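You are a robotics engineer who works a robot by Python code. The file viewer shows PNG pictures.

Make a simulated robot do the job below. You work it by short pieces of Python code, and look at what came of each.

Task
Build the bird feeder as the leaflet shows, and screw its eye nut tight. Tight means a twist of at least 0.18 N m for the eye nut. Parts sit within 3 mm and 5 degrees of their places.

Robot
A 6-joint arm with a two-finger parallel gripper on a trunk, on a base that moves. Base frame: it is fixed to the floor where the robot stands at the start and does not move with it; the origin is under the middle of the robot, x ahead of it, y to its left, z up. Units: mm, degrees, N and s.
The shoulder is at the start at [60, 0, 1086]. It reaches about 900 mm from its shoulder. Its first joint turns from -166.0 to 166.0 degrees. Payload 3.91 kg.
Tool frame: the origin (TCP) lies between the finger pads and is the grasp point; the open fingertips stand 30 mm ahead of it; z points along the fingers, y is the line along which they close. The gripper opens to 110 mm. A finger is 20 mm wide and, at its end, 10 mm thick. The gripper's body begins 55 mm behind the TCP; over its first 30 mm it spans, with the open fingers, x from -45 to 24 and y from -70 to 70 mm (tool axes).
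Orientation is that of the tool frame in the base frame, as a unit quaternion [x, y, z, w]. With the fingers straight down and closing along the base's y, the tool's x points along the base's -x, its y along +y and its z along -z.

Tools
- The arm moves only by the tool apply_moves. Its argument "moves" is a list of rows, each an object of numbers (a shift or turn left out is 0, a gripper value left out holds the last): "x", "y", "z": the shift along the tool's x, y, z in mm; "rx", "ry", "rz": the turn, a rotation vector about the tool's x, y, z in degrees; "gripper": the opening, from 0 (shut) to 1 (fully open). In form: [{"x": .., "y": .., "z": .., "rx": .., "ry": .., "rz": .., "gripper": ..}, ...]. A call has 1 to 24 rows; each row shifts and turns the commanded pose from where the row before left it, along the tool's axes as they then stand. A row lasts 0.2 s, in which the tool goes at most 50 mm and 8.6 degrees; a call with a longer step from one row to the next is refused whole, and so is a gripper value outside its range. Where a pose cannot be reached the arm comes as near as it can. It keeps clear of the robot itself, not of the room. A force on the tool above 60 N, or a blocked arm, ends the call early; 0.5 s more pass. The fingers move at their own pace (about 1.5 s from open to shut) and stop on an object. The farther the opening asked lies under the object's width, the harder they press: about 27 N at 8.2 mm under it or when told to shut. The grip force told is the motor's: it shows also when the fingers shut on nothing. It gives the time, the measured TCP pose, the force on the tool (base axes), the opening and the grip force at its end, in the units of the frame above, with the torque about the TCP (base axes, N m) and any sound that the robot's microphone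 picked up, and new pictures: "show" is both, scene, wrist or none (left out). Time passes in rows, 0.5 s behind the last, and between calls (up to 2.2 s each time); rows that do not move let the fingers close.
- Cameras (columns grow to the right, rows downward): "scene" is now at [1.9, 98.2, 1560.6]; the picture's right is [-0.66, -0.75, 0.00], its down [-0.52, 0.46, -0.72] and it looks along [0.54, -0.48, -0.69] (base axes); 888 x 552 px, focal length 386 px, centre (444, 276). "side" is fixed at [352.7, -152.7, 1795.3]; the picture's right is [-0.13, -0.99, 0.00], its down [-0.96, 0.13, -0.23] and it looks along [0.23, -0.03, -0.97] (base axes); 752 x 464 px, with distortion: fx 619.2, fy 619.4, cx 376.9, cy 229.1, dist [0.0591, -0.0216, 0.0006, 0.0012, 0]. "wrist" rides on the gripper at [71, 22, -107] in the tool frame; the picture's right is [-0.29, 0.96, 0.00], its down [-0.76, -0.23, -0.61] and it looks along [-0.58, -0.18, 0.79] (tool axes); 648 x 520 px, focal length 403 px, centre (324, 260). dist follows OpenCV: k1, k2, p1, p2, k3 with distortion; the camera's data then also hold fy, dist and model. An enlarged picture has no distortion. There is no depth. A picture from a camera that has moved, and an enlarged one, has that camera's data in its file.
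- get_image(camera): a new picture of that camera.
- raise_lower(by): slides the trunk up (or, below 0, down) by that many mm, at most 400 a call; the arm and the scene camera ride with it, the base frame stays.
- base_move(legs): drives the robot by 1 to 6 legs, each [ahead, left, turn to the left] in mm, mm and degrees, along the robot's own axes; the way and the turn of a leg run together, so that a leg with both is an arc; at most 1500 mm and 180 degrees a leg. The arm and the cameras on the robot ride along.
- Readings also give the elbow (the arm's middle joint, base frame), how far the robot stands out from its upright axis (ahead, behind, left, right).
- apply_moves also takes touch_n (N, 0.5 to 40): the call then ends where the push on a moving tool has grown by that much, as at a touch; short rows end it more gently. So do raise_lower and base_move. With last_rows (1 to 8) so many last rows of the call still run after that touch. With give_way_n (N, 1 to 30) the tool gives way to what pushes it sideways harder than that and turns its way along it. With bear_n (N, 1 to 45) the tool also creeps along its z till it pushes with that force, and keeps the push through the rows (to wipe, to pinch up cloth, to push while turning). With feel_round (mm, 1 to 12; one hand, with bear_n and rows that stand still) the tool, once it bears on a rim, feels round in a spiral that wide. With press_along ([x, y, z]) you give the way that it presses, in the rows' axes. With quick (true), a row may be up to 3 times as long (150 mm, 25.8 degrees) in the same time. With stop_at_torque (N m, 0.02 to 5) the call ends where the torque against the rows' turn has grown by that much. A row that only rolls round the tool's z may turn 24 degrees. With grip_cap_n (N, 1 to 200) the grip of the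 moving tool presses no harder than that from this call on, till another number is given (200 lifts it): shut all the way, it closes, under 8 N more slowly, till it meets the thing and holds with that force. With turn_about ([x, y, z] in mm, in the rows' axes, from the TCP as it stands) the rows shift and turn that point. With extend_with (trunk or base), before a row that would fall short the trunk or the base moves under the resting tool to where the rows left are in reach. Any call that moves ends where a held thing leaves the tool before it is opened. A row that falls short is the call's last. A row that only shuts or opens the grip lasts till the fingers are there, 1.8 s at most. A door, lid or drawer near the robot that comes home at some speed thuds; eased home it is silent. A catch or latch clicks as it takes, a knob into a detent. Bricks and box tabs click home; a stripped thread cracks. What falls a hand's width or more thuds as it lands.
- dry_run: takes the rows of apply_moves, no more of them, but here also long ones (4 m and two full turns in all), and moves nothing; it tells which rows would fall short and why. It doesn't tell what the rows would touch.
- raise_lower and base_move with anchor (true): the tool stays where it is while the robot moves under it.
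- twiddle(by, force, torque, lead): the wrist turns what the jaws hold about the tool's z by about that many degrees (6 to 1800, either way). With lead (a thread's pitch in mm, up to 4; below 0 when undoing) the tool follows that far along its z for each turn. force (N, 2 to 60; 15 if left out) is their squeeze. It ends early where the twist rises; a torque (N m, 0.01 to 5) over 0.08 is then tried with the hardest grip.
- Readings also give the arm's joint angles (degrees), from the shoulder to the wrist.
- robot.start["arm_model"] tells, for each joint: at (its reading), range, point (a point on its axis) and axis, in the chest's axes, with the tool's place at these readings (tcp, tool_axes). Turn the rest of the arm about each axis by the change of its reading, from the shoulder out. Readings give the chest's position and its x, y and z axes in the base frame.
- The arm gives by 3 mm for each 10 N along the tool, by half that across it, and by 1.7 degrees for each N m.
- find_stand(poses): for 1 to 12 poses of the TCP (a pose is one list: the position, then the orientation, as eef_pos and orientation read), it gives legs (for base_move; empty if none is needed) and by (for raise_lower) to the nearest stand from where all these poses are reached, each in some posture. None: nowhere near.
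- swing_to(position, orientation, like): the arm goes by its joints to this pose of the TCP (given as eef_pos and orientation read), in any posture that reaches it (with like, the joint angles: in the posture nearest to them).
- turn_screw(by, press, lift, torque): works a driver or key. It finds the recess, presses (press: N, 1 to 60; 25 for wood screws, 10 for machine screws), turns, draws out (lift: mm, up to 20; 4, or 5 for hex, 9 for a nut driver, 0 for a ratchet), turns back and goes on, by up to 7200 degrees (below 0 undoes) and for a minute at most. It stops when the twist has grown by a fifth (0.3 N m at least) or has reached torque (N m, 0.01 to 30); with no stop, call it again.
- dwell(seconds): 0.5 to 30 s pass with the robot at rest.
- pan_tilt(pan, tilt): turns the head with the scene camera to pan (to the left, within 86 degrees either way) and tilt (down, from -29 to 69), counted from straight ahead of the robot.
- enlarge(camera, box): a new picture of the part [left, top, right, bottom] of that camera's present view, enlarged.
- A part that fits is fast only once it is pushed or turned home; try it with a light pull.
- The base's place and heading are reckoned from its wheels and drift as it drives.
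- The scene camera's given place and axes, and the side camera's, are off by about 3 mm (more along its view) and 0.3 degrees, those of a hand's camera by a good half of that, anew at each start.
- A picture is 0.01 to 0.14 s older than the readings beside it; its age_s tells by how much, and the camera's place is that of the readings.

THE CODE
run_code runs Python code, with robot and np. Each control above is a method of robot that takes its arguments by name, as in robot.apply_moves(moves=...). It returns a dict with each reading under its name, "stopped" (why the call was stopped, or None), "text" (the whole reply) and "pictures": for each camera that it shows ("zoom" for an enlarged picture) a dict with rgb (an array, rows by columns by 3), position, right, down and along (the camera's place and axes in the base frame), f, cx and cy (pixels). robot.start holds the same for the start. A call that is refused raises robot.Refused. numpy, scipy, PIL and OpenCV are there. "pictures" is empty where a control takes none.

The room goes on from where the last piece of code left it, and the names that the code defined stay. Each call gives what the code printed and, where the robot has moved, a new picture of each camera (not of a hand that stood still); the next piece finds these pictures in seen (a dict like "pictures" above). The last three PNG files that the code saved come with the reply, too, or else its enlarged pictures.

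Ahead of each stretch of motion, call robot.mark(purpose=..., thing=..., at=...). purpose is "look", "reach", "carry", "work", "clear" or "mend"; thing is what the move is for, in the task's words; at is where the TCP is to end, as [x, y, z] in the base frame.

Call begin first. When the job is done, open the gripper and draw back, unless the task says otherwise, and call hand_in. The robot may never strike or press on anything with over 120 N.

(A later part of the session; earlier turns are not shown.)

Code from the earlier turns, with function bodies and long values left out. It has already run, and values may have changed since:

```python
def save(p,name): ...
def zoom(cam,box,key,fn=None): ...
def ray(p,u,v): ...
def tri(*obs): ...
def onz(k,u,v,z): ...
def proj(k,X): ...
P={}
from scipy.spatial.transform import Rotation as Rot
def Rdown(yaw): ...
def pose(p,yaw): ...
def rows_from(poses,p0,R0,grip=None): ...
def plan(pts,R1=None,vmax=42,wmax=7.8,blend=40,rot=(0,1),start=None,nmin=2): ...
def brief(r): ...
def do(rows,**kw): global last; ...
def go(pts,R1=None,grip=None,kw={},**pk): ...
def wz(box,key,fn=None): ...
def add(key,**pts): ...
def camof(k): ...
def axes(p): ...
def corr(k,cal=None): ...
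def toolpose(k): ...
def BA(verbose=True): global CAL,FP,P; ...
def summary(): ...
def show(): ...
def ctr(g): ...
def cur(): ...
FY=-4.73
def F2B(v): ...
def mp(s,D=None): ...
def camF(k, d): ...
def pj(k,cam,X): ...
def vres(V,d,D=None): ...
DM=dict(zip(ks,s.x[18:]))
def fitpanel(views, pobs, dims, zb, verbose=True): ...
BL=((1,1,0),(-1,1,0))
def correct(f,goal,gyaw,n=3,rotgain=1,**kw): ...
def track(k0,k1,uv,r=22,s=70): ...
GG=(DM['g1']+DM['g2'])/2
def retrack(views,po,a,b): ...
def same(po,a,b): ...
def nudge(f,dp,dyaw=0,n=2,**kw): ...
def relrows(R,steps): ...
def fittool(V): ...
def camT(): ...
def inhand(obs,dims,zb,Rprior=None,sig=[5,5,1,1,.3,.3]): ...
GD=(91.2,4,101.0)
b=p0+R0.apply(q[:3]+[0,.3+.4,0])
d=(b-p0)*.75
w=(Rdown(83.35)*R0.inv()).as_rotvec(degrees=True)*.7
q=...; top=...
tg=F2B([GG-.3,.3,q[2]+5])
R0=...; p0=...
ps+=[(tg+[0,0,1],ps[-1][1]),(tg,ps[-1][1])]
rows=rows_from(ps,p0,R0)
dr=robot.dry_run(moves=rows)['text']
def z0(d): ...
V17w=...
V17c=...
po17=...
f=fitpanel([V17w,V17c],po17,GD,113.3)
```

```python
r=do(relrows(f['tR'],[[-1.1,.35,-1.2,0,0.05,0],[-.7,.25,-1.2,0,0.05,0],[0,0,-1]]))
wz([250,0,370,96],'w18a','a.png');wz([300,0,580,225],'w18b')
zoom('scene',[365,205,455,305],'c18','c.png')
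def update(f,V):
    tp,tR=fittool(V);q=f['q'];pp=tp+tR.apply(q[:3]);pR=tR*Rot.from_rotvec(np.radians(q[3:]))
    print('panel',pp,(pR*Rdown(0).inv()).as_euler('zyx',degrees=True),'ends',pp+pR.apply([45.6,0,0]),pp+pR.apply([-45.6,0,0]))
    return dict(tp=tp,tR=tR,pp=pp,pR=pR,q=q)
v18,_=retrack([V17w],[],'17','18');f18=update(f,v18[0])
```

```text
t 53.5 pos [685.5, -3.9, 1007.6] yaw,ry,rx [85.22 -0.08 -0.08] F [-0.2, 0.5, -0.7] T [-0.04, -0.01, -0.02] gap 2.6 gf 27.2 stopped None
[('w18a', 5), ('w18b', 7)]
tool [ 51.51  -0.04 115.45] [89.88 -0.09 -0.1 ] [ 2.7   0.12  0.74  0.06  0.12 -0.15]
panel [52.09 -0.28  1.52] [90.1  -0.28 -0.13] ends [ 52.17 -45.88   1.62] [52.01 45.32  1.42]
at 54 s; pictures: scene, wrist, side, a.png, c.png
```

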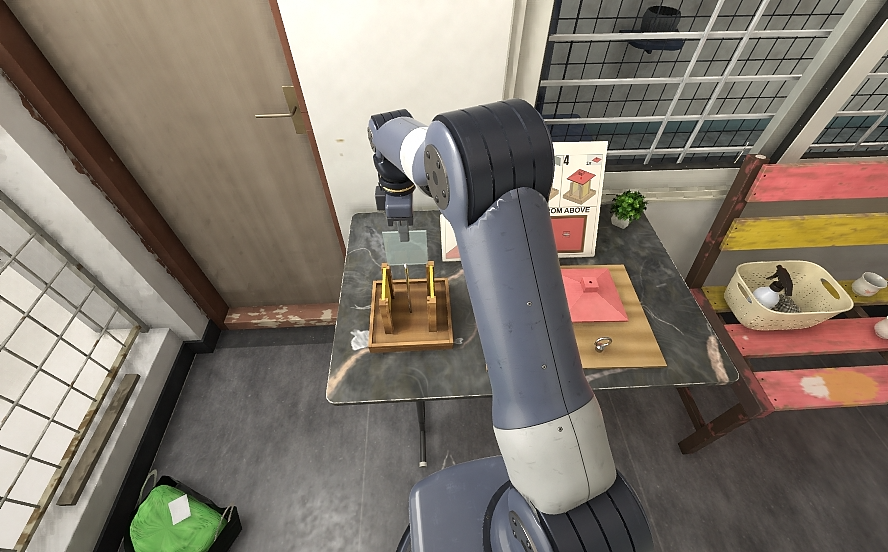

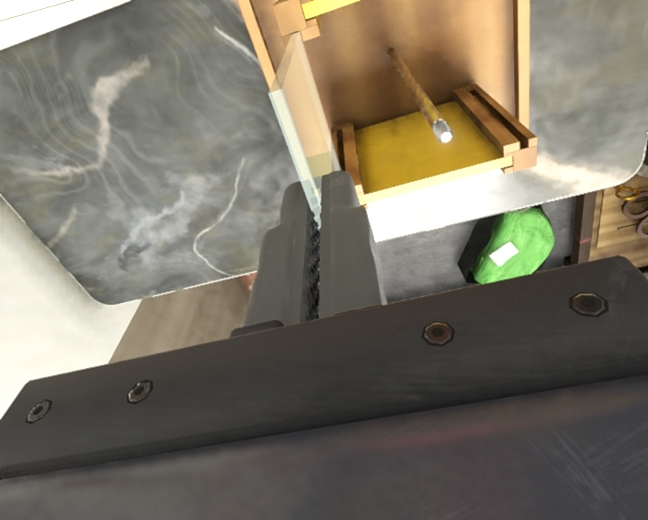

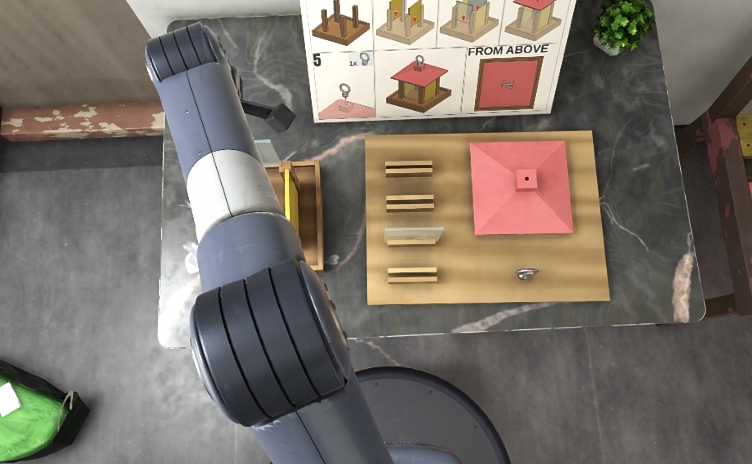

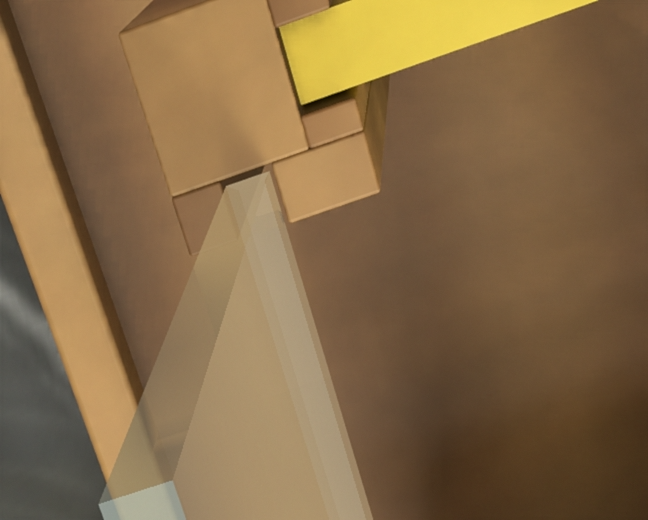

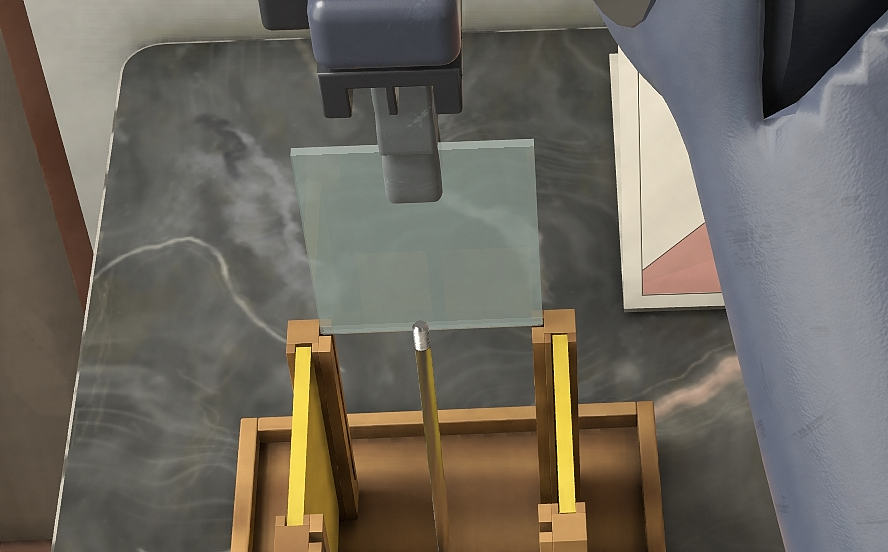

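```python
f=f18
r=do(relrows(f['tR'],[[0,0.1,-.8],[0,0,-.8],[0,0,-1],[0,0,-1.5],[0,0,-2],[0,0,-2]]),touch_n=2.5)
if r['stopped'] is None:
    rem=1.52-8.1+DM['st']
    r=do(relrows(f['tR'],[[0.04,0,-(rem-3)/10]]*10+[[0,0,-1.2]]*5),touch_n=5)
wz([200,0,400,160],'w19a','a.png')
zoom('scene',[355,235,455,335],'c19','c.png');
```

```text
t 55.0 pos [685.6, -3.8, 1001.6] yaw,ry,rx [85.22 -0.16 -0.01] F [0.0, -0.5, -1.0] T [-0.01, 0.02, 0.0] gap 2.6 gf 27.1 stopped None
t 60.3 pos [685.6, -4.0, 907.0] yaw,ry,rx [85.22 -0.25  0.07] F [-1.4, 0.6, -0.4] T [0.14, 0.0, 0.03] gap 2.6 gf 26.7 stopped stopped in row 15: the force on the tool changed by as much as was asked; the commanded pose now lies on the row's line, as far along as the tool got
at 60 s; pictures: scene, wrist, side, a.png, c.png
```

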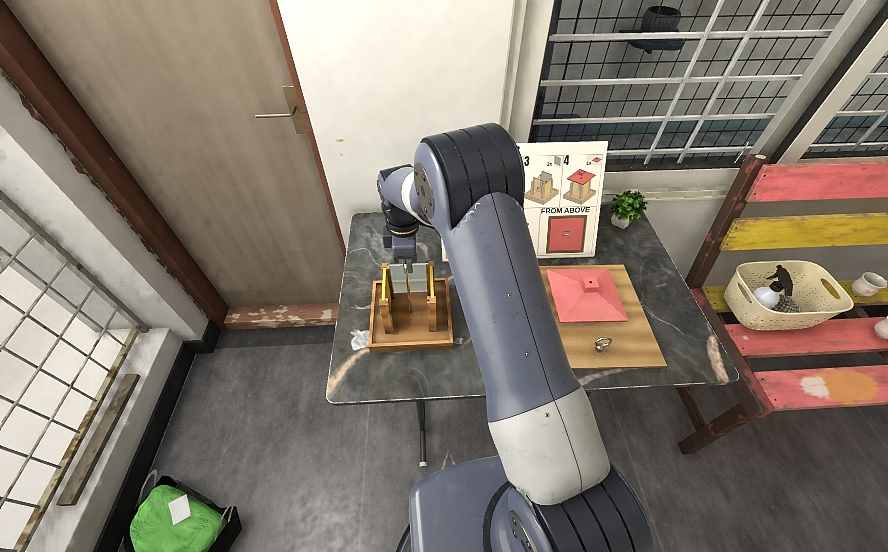

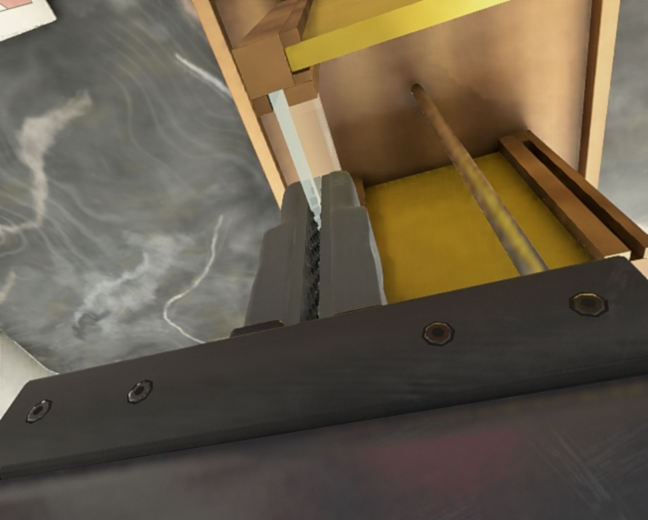

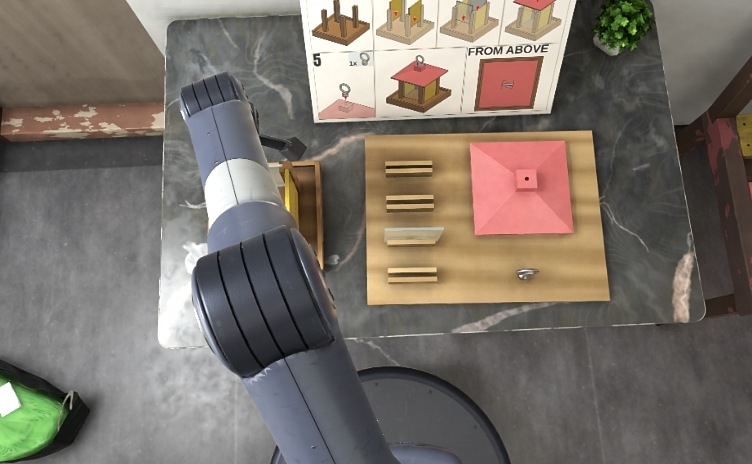

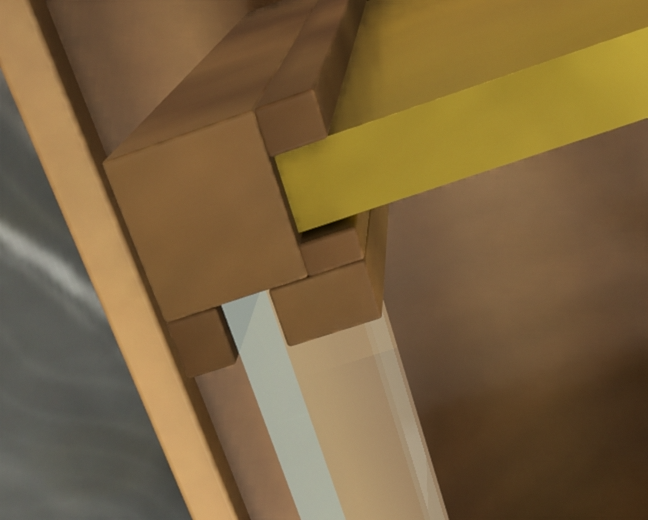

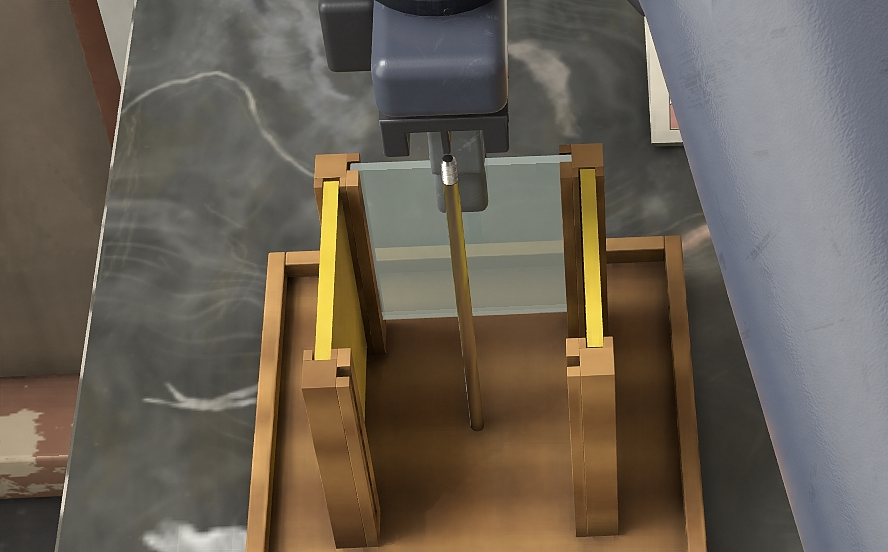

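```python
p0,R0=cur()
robot.mark(purpose='clear',thing='clear pane',at=(p0+[0,0,90]).tolist())
do([{'gripper':0.25}])
tg=np.array([564.5,-237.8,881.6])
robot.mark(purpose='reach',thing='second clear pane',at=tg.tolist())
p1,R1=cur();p0=(p0+p1)/2
ps,p0,R0=plan([[p0[0],p0[1],1010],[tg[0],tg[1],965],tg+[0,0,3]],Rdown(83.35),rot=(.2,.82),blend=38,vmax=38,start=(p0,R0))
ps+=[(tg+[0,0,1],ps[-1][1]),(tg,ps[-1][1])]
rows=rows_from(ps,p0,R0);print(len(rows))
assert len(rows)<=24
r=do(rows);show();print(tg)
wz([240,0,440,160],'w20a','a.png')
zoom('side',[195,150,335,285],'s20','b.png');
```

```text
t 61.1 pos [685.5, -4.1, 907.1] yaw,ry,rx [85.22 -0.08  0.08] F [-0.3, -0.3, -0.5] T [-0.04, -0.05, -0.02] gap 27.8 gf 0.1 stopped None
16
t 65.0 pos [564.8, -238.5, 881.2] yaw,ry,rx [83.19  0.41 -0.06] F [-0.6, -0.7, 1.0] T [0.0, 0.03, 0.02] gap 27.8 gf 0.1 stopped None
cam-pose [ 564.81 -238.74  881.2 ] [83.2   0.41 -0.06]
[ 564.5 -237.8  881.6]
at 65 s; pictures: scene, wrist, side, a.png, b.png
```

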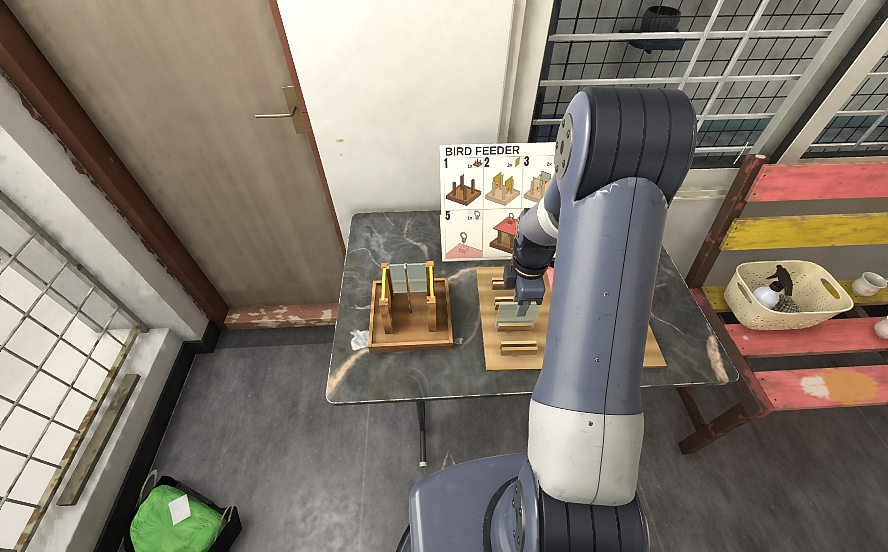

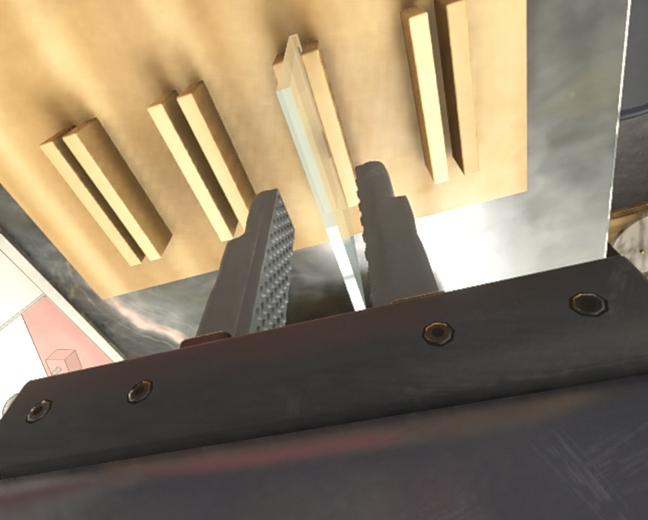

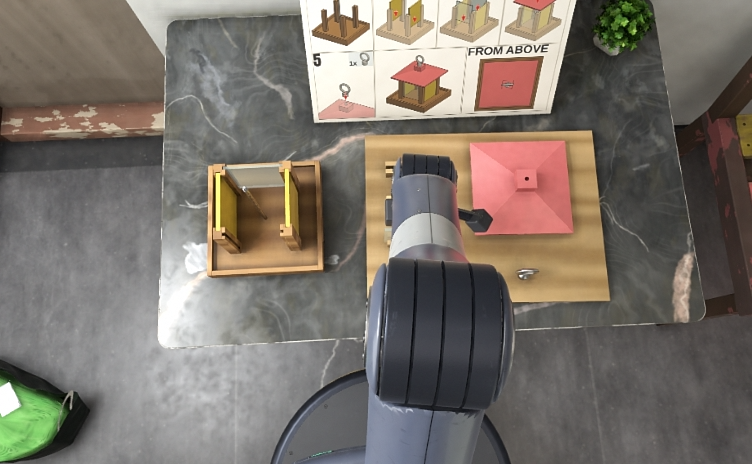

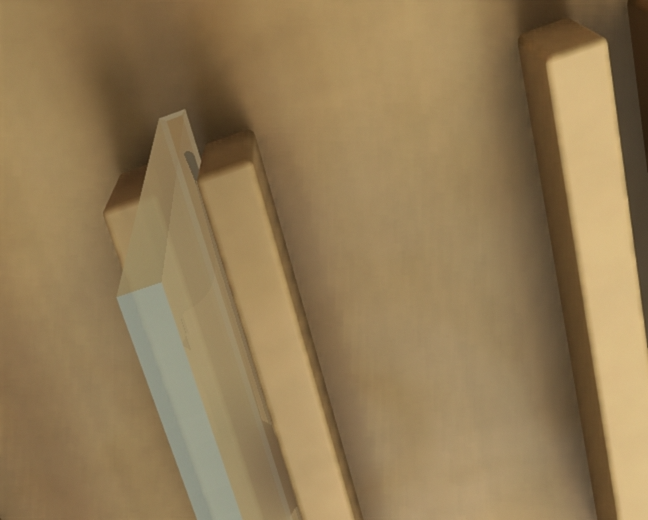

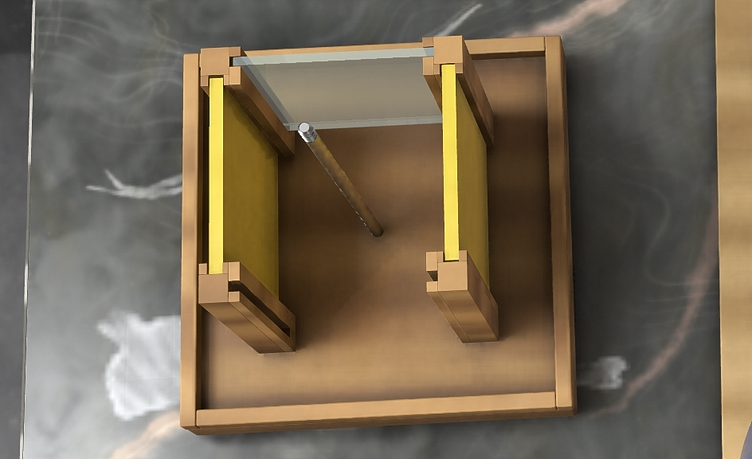

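```python
p0,R0=cur()
q,top=inhand([('w20a',(1,-1,1),(117,297)),('w20a',(1,1,1),(162,282)),('w20a',(1,1,0),(185,109)),('w20a',(1,-1,0),(159,118))],GD,113.2,R0.inv()*Rdown(83.35),sig=[5,5,1,3,.3,.3])
r=do([dict(y=-.4,gripper=.15),{'gripper':0}])
assert 2<r['finger_gap']<4.5 and np.linalg.norm(r['wrist_force'])<5
p0,R0=cur()
tg=F2B([-54.2,.4,113.5+5])
robot.mark(purpose='carry',thing='second clear pane',at=F2B([-GG,0,11]).tolist())
ps,p0,R0=plan([[p0[0],p0[1],1038],[tg[0],tg[1],1038],tg+[0,0,3]],Rdown(FY+90),rot=(.2,.8),blend=45,vmax=38,start=(p0,R0))
ps+=[(tg+[0,0,1],ps[-1][1]),(tg,ps[-1][1])]
rows=rows_from(ps,p0,R0)
r=do(rows);show();print(tg)
wz([250,0,370,96],'w21a','a.png')
wz([70,20,370,260],'w21b','b.png')
zoom('scene',[360,235,455,335],'c21','c.png');
```

```text
q [ -0.3   -1.83 113.03   2.33  -0.14  -0.15] top [-0.05  2.28 12.11] res 0.64
t 66.0 pos [565.2, -237.8, 880.4] yaw,ry,rx [83.27  0.5  -0.13] F [0.1, 0.9, 0.2] T [-0.04, -0.03, 0.0] gap 3.0 gf 26.6 stopped None
t 69.4 pos [581.0, 6.6, 1012.6] yaw,ry,rx [85.06 -0.33  0.15] F [0.3, -0.6, -0.9] T [-0.02, -0.05, -0.02] gap 2.8 gf 27.2 stopped None
cam-pose [ 580.67    6.   1013.03] [85.03 -0.3   0.17]
[ 582.12    4.47 1011.9 ]
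at 69 s; pictures: scene, wrist, side, a.png, b.png, c.png
```

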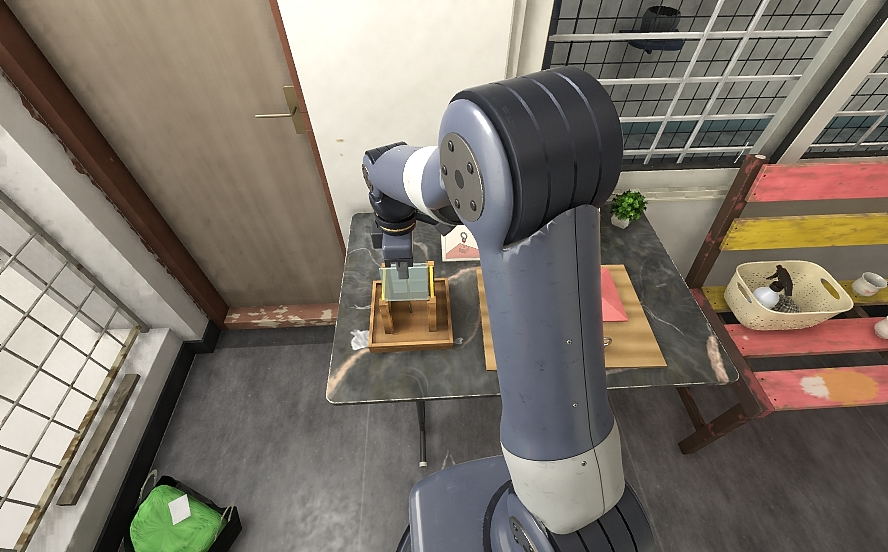

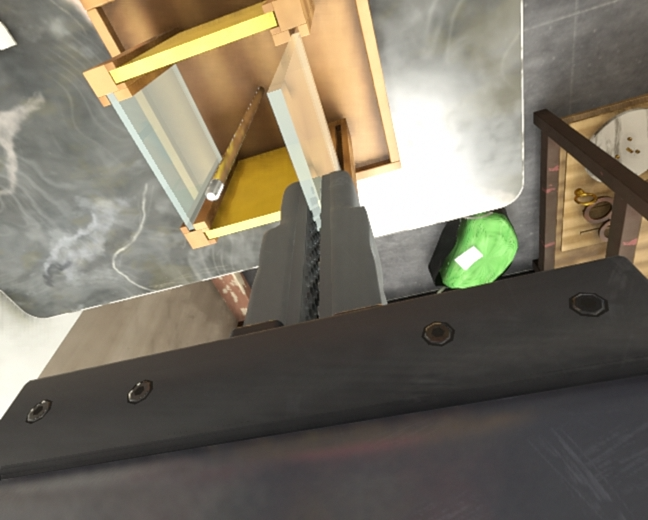

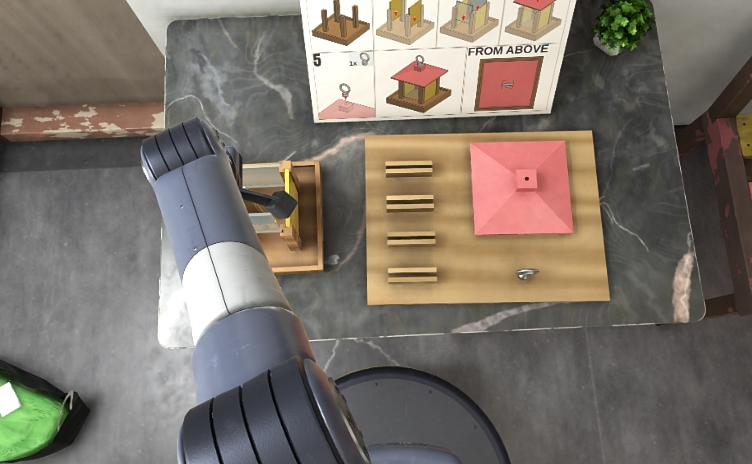

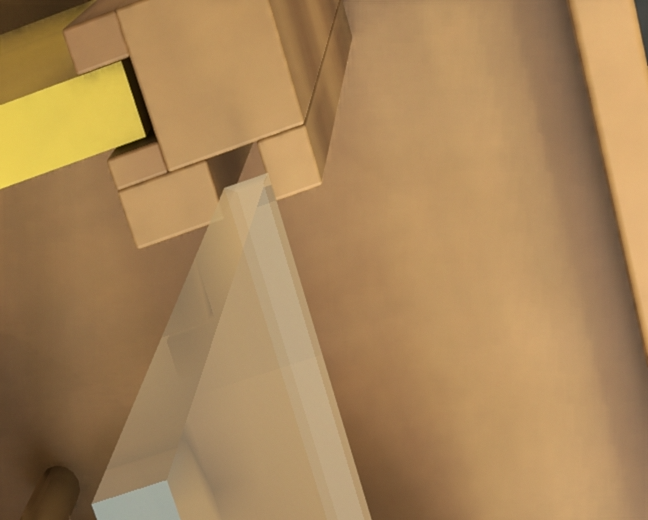

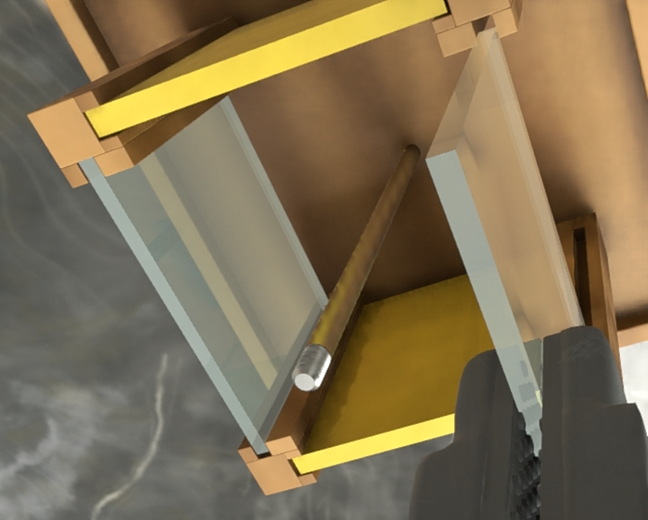

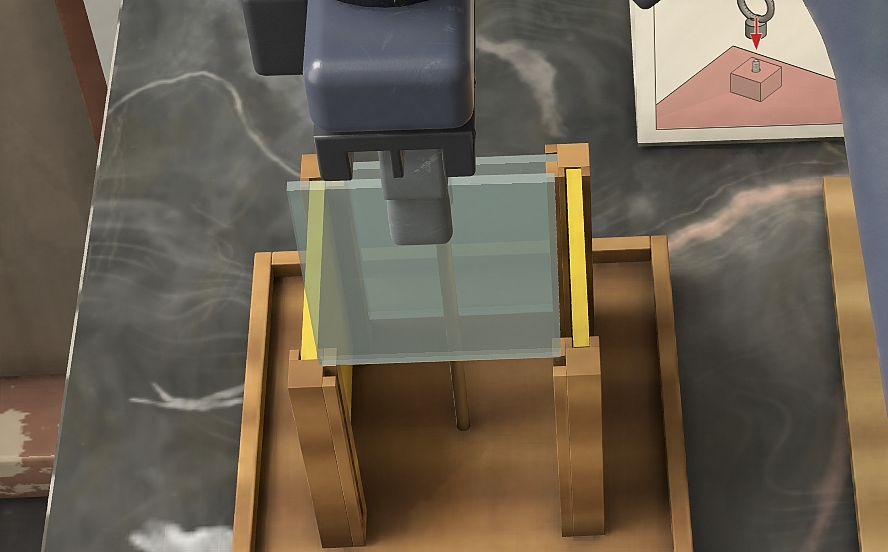

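```python
V21w=[('w21a',z0({'-e,-o':(63,30),'-c,-o':(115,11),'-e,-y2':(78,75),'-e,-y1':(108,159),'-e,-c':(118,191),'-e,-e':(139,248),'-c,-c':(168,172),'-g1,-c':(205,160),'-g2,-c':(257,141),'-o,-c':(304,124),'-o,-e':(322,183)})),
('w21b',z0({'o,-o':(27,115),'o,-e':(73,188),'e,-e':(134,166),'e,-o':(91,90),'o,o':(266,495),'o,e':(237,450),'e,e':(291,435),'e,o':(317,481),'0,0,rod':(304,381),'-o,e,-H':(595,213)}))]
V21c=[('c21',z0({'o,o':(301,155),'o,-o':(588,143),'e,-o':(590,175),'-e,o':(289,350),'-o,o':(287,389),'-o,e':(336,387),'-o,-e':(553,376),'-o,-o':(600,374),'-e,-o':(598,336),'-o,o,-H':(323,548),'-o,-o,-H':(604,534)}))]
po21=[(0,'w21a',(1,-1,0),(223,189)),(0,'w21a',(1,1,0),(266,174)),(0,'w21a',(1,1,1),(166,480)),(0,'w21a',(1,-1,1),(91,504)),(0,'w21a',BL,(372,520)),(0,'w21b',BL,(585,325)),
(1,'c21',(-1,-1,1),(287,182)),(1,'c21',(1,-1,1),(556,173)),(1,'c21',(-1,1,0),(323,366)),(1,'c21',(1,1,0),(560,356))]
f=fitpanel([V21w,V21c],po21,GD,113.3);print(-GG,f['fun'][-24:])
```

```text
rms 0.76 max 4.72 camcorr [ 1.64 -0.44 -0.26  0.03 -0.02 -0.09 -0.04  0.8   0.54 -0.01  0.02 -0.08] 
in hand [  0.1   -0.36 111.78   0.21  -0.24  -0.3 ]
tool [-54.25   0.78 119.85] [89.64 -0.27  0.25] 
panel bottom mid [-53.37   1.16   8.07] yaw,ry,rx [89.94 -0.49  0.48] ends [-53.42 -44.44   7.69] [-53.32  46.75   8.46]
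-52.25990234539282 [ 0.31 -0.13  0.3  -0.35 -0.76 -0.24  0.66  0.07 -0.85  0.42 -0.41  0.44 -1.52 -0.17 -4.72 -0.56  0.91 -0.17  0.03 -0.24 -0.76  0.31 -0.16 -0.74]
at 69 s; pictures: none, as the robot has not moved
```

```python
zoom('scene',[375,262,443,312],'c21b','c.png');
```

```text
at 69 s; pictures: c.png
```

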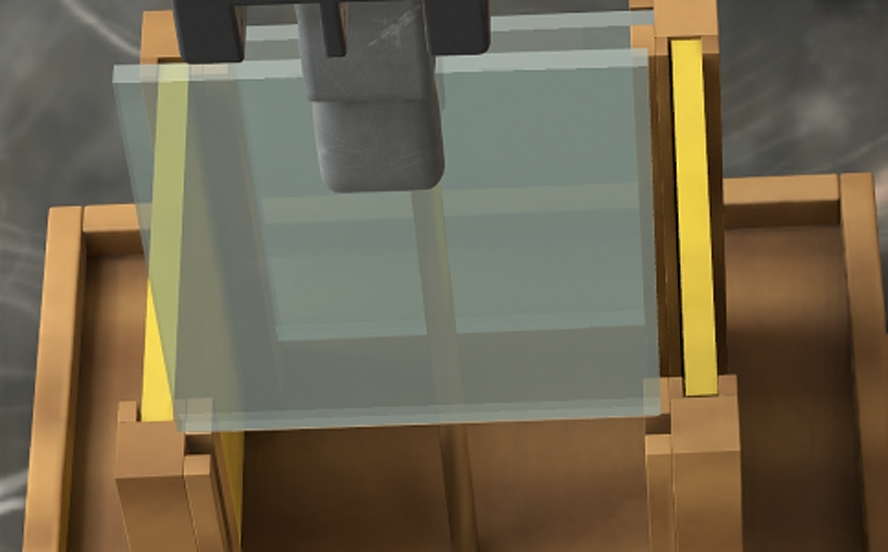

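```python
V21c.append(('c21b',z0({'-e,o':(118,403),'-o,o':(116,478),'-o,e':(211,474),'-o,-e':(646,455),'-o,-o':(739,451),'-e,-o':(736,374),'-g2,-c':(671,433),'-g2,c':(184,456)})))
po21=po21[:6]+[(1,'c21b',(-1,-1,1),(112,66)),(1,'c21b',(1,-1,1),(647,47)),(1,'c21b',(-1,1,0),(178,434)),(1,'c21b',(1,1,0),(660,415))]
f=fitpanel([V21w,V21c],po21,GD,113.3);print(-GG,f['fun'][-24:])
e=np.array([-GG,0,1.8])-f['pp'];print(e)
assert np.abs(f['fun']).max()<3.5
```

```text
rms 0.66 max 2.04 camcorr [ 1.92 -0.29 -0.04 -0.01  0.05 -0.09 -0.79  0.39  0.65  0.01 -0.01 -0.06] 
in hand [  0.05  -0.42 112.22   0.18  -0.21  -0.25]
tool [-54.11   0.85 120.  ] [89.63 -0.19  0.21] 
panel bottom mid [-53.32   1.2    7.78] yaw,ry,rx [89.89 -0.37  0.42] ends [-53.41 -44.4    7.45] [-53.23  46.8    8.11]
-52.25990234539282 [ 0.56 -0.26  0.48 -0.41 -1.01 -0.06  0.66  0.08 -0.91  0.28 -0.12  0.76 -0.12  0.49 -2.04 -0.63  0.67 -0.84  0.02 -0.28 -0.54  0.25 -0.14 -0.63]
[ 1.06 -1.2  -5.98]
at 69 s; pictures: none, as the robot has not moved
```

```python
r=do(relrows(f['tR'],[[.4,-.35,-2.2],[.25,-.25,-2.5],[0,0,-1.2]]))
wz([250,0,370,96],'w22a','a.png');wz([70,20,370,260],'w22b')
zoom('scene',[375,262,443,312],'c22b','c.png')
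v22,_=retrack([V21w],[],'21','22');f22=update(f,v22[0])
```

```text
t 70.2 pos [581.5, 5.3, 1006.3] yaw,ry,rx [85.06 -0.33  0.15] F [0.3, -0.4, -1.1] T [-0.01, 0.01, -0.03] gap 2.8 gf 26.6 stopped None
[('w22a', 8), ('w22b', 9)]
tool [-52.68   0.09 113.85] [89.63 -0.25  0.18] [ 1.13 -0.88  1.83 -0.05 -0.05 -0.11]
panel [-51.77   0.39   1.64] [89.89 -0.43  0.39] ends [-51.86 -45.21   1.32] [-51.68  45.99   1.95]
at 70 s; pictures: scene, wrist, side, a.png, c.png
```

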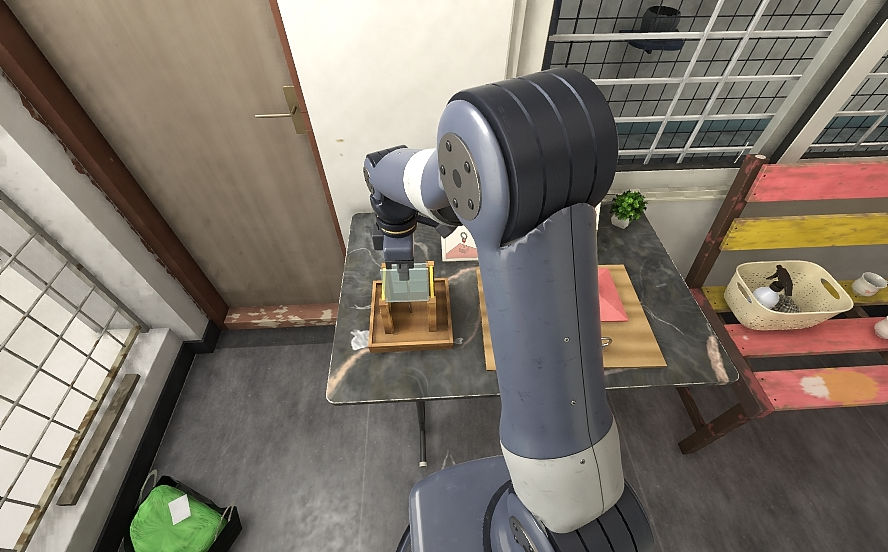

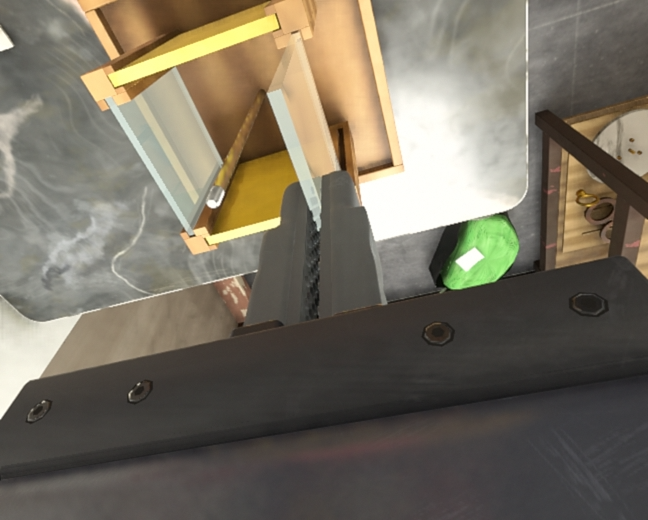

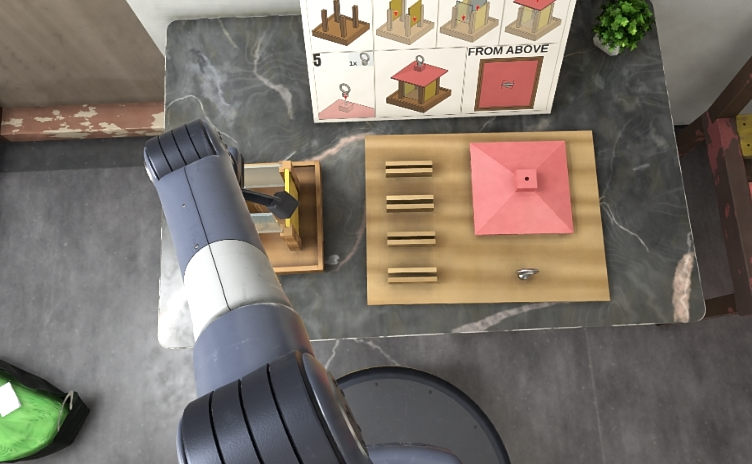

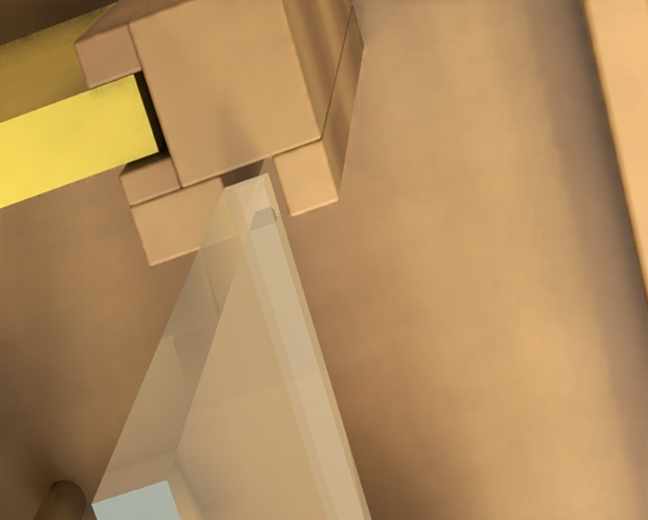

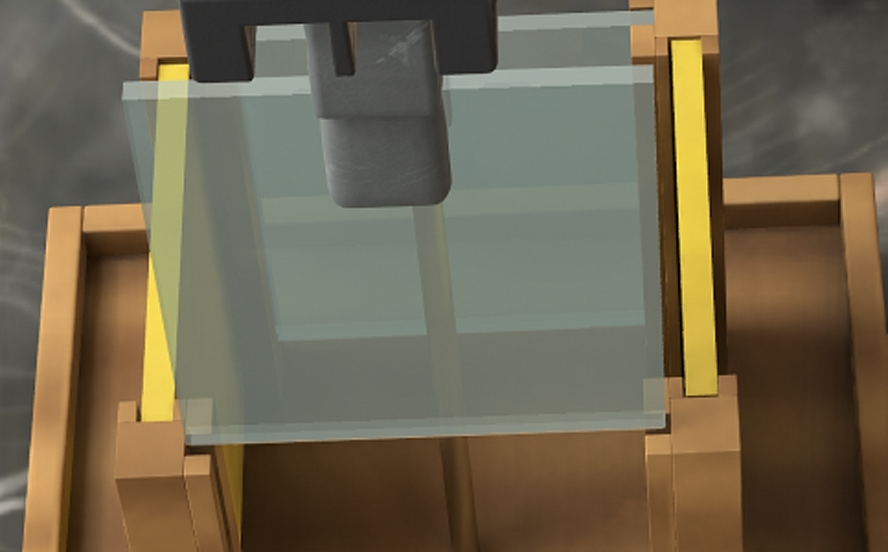

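```python
f=f22
r=do(relrows(f['tR'],[[-.18,-.25,-.4,0,.05,0],[0,0,-.6],[0,0,-.7],[0,0,-1],[0,0,-1.5],[0,0,-2],[0,0,-2]]),touch_n=2.5)
if r['stopped'] is None:
    rem=1.64-8.2+DM['st']
    r=do(relrows(f['tR'],[[0.05,0.02,-(rem-3)/10,-.02,.02,0]]*10+[[0,0,-1.2]]*6),touch_n=5)
wz([200,0,400,160],'w23a','a.png')
zoom('scene',[355,255,455,355],'c23','c.png');
```

```text
t 72.0 pos [582.7, 4.5, 997.8] yaw,ry,rx [85.06 -0.5   0.3 ] F [-0.5, -0.5, -0.5] T [0.01, 0.02, 0.02] gap 2.8 gf 26.9 stopped None
t 77.0 pos [582.0, 4.3, 905.0] yaw,ry,rx [85.22 -0.16 -0.17] F [0.9, -0.4, 0.2] T [-0.01, 0.01, 0.0] gap 2.8 gf 26.9 stopped stopped in row 14: the force on the tool changed by as much as was asked; the commanded pose now lies on the row's line, as far along as the tool got
at 77 s; pictures: scene, wrist, side, a.png, c.png
```

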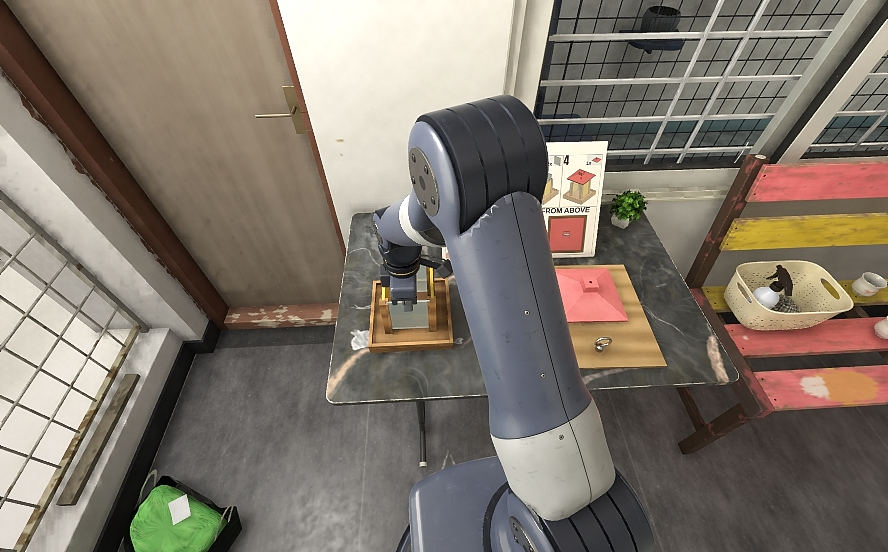

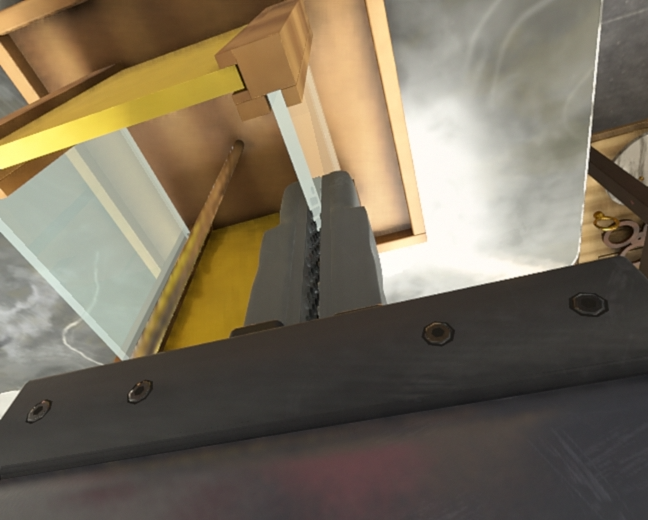

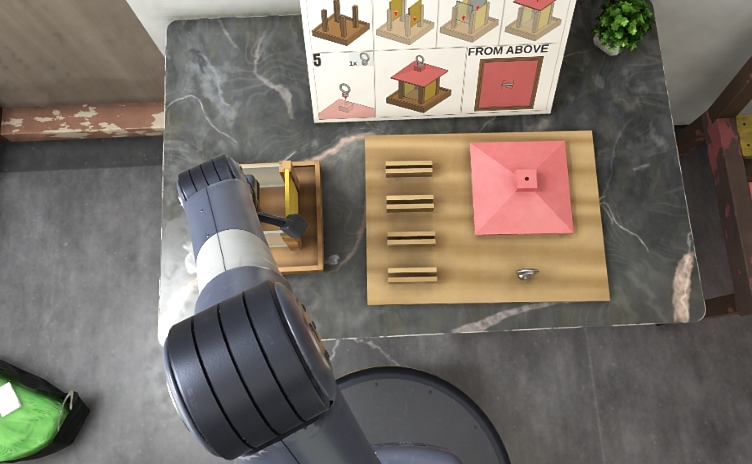

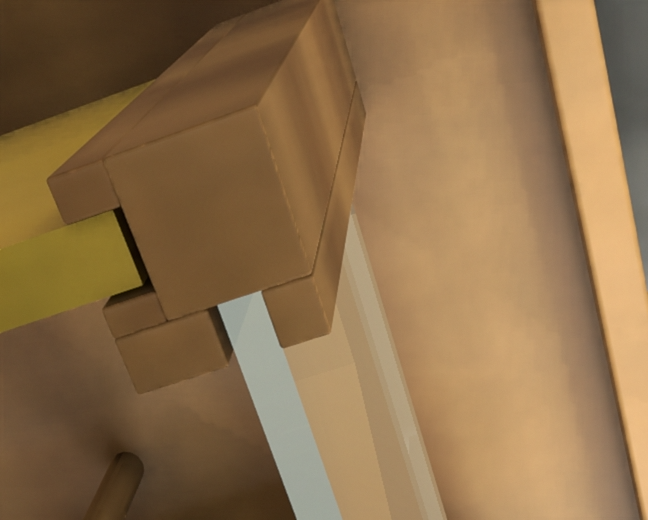

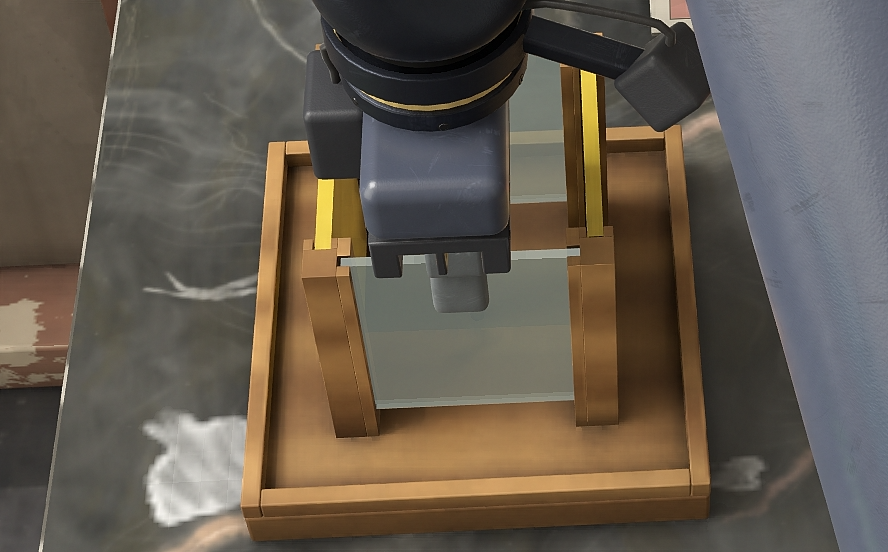

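```python
d=(P['roof_FL']-P['roof_NL']+P['roof_FR']-P['roof_NR'])/2;e=(P['roof_FL']+P['roof_NL']-P['roof_FR']-P['roof_NR'])/2
RY=(np.degrees(np.arctan2(d[1],d[0]))+np.degrees(np.arctan2(e[1],e[0]))-90)/2
print(RY,np.linalg.norm(d),np.linalg.norm(e),ctr('roof'),P['hole'],[P[k] for k in('kNL','kNR','kFL','kFR','kNLb')])
p0,R0=cur()
robot.mark(purpose='clear',thing='second clear pane',at=(p0+[0,0,60]).tolist())
do([{'gripper':0.25}])
tg=P['hole']+[-1.0,1.4,13.2]
robot.mark(purpose='reach',thing='roof',at=tg.tolist())
p1,R1=cur();p0=(p0+p1)/2
ps,p0,R0=plan([[p0[0],p0[1],975],[tg[0],tg[1],925],tg+[0,0,3]],Rdown(RY+90),rot=(.2,.82),blend=38,vmax=44,start=(p0,R0))
ps+=[(tg+[0,0,1],ps[-1][1]),(tg,ps[-1][1])]
rows=rows_from(ps,p0,R0,lambda i,n,q:.25 if q[1]>-80 else .46);print(len(rows));print(np.array([p for p,_ in ps]))
assert len(rows)<=24
r=do(rows);show();print(tg)
wz([225,130,445,306],'w24a','a.png')
for k in('hole','kNL','kNR','kFL','kFR'): print(k,proj(corr('w24a'),P[k]))
zoom('side',[195,150,335,285],'s24','b.png');zoom('scene',[362,255,462,355],'c24','c.png');
```

```text
-6.558866483929215 164.4095892143984 164.176306965734 [ 632.53 -438.8   777.96] [ 631.93 -438.25  824.13] [array([ 617.71, -420.36,  824.16]), array([ 614.18, -452.27,  824.14]), array([ 649.44, -424.44,  824.14]), array([ 645.96, -456.04,  824.13]), array([ 617.91, -421.06,  803.83])]
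t 77.5 pos [582.0, 5.9, 903.8] yaw,ry,rx [85.22  0.01 -0.32] F [-0.2, -0.1, -0.7] T [-0.02, -0.01, 0.0] gap 27.8 gf 0.1 stopped None
18
[[ 582.01    4.85  915.6 ]
 [ 582.04    4.59  944.42]
 [ 585.02  -22.33  971.05]
 [ 589.66  -64.25  967.18]
 [ 594.3  -106.12  962.44]
 [ 598.94 -147.99  957.7 ]
 [ 603.58 -189.86  952.96]
 [ 608.21 -231.73  948.22]
 [ 612.85 -273.6   943.48]
 [ 617.49 -315.47  938.74]
 [ 622.13 -357.34  934.  ]
 [ 626.77 -399.21  929.26]
 [ 630.51 -433.    907.64]
 [ 630.93 -436.85  871.42]
 [ 630.93 -436.85  848.81]
 [ 630.93 -436.85  840.33]
 [ 630.93 -436.85  838.33]
 [ 630.93 -436.85  837.33]]
t 81.3 pos [633.0, -439.0, 836.8] yaw,ry,rx [83.68  0.48  0.19] F [0.2, 0.1, -0.2] T [-0.01, -0.04, 0.01] gap 50.7 gf 0.1 stopped None
cam-pose [ 633.46 -439.04  837.23] [83.67  0.43  0.16]
[ 630.93 -436.85  837.33]
hole [307.34 274.56]
kNL [470.3  349.51]
kNR [409.76 116.76]
kFL [222.31 405.47]
kFR [130.07 192.26]
at 81 s; pictures: scene, wrist, side, a.png, b.png, c.png
```

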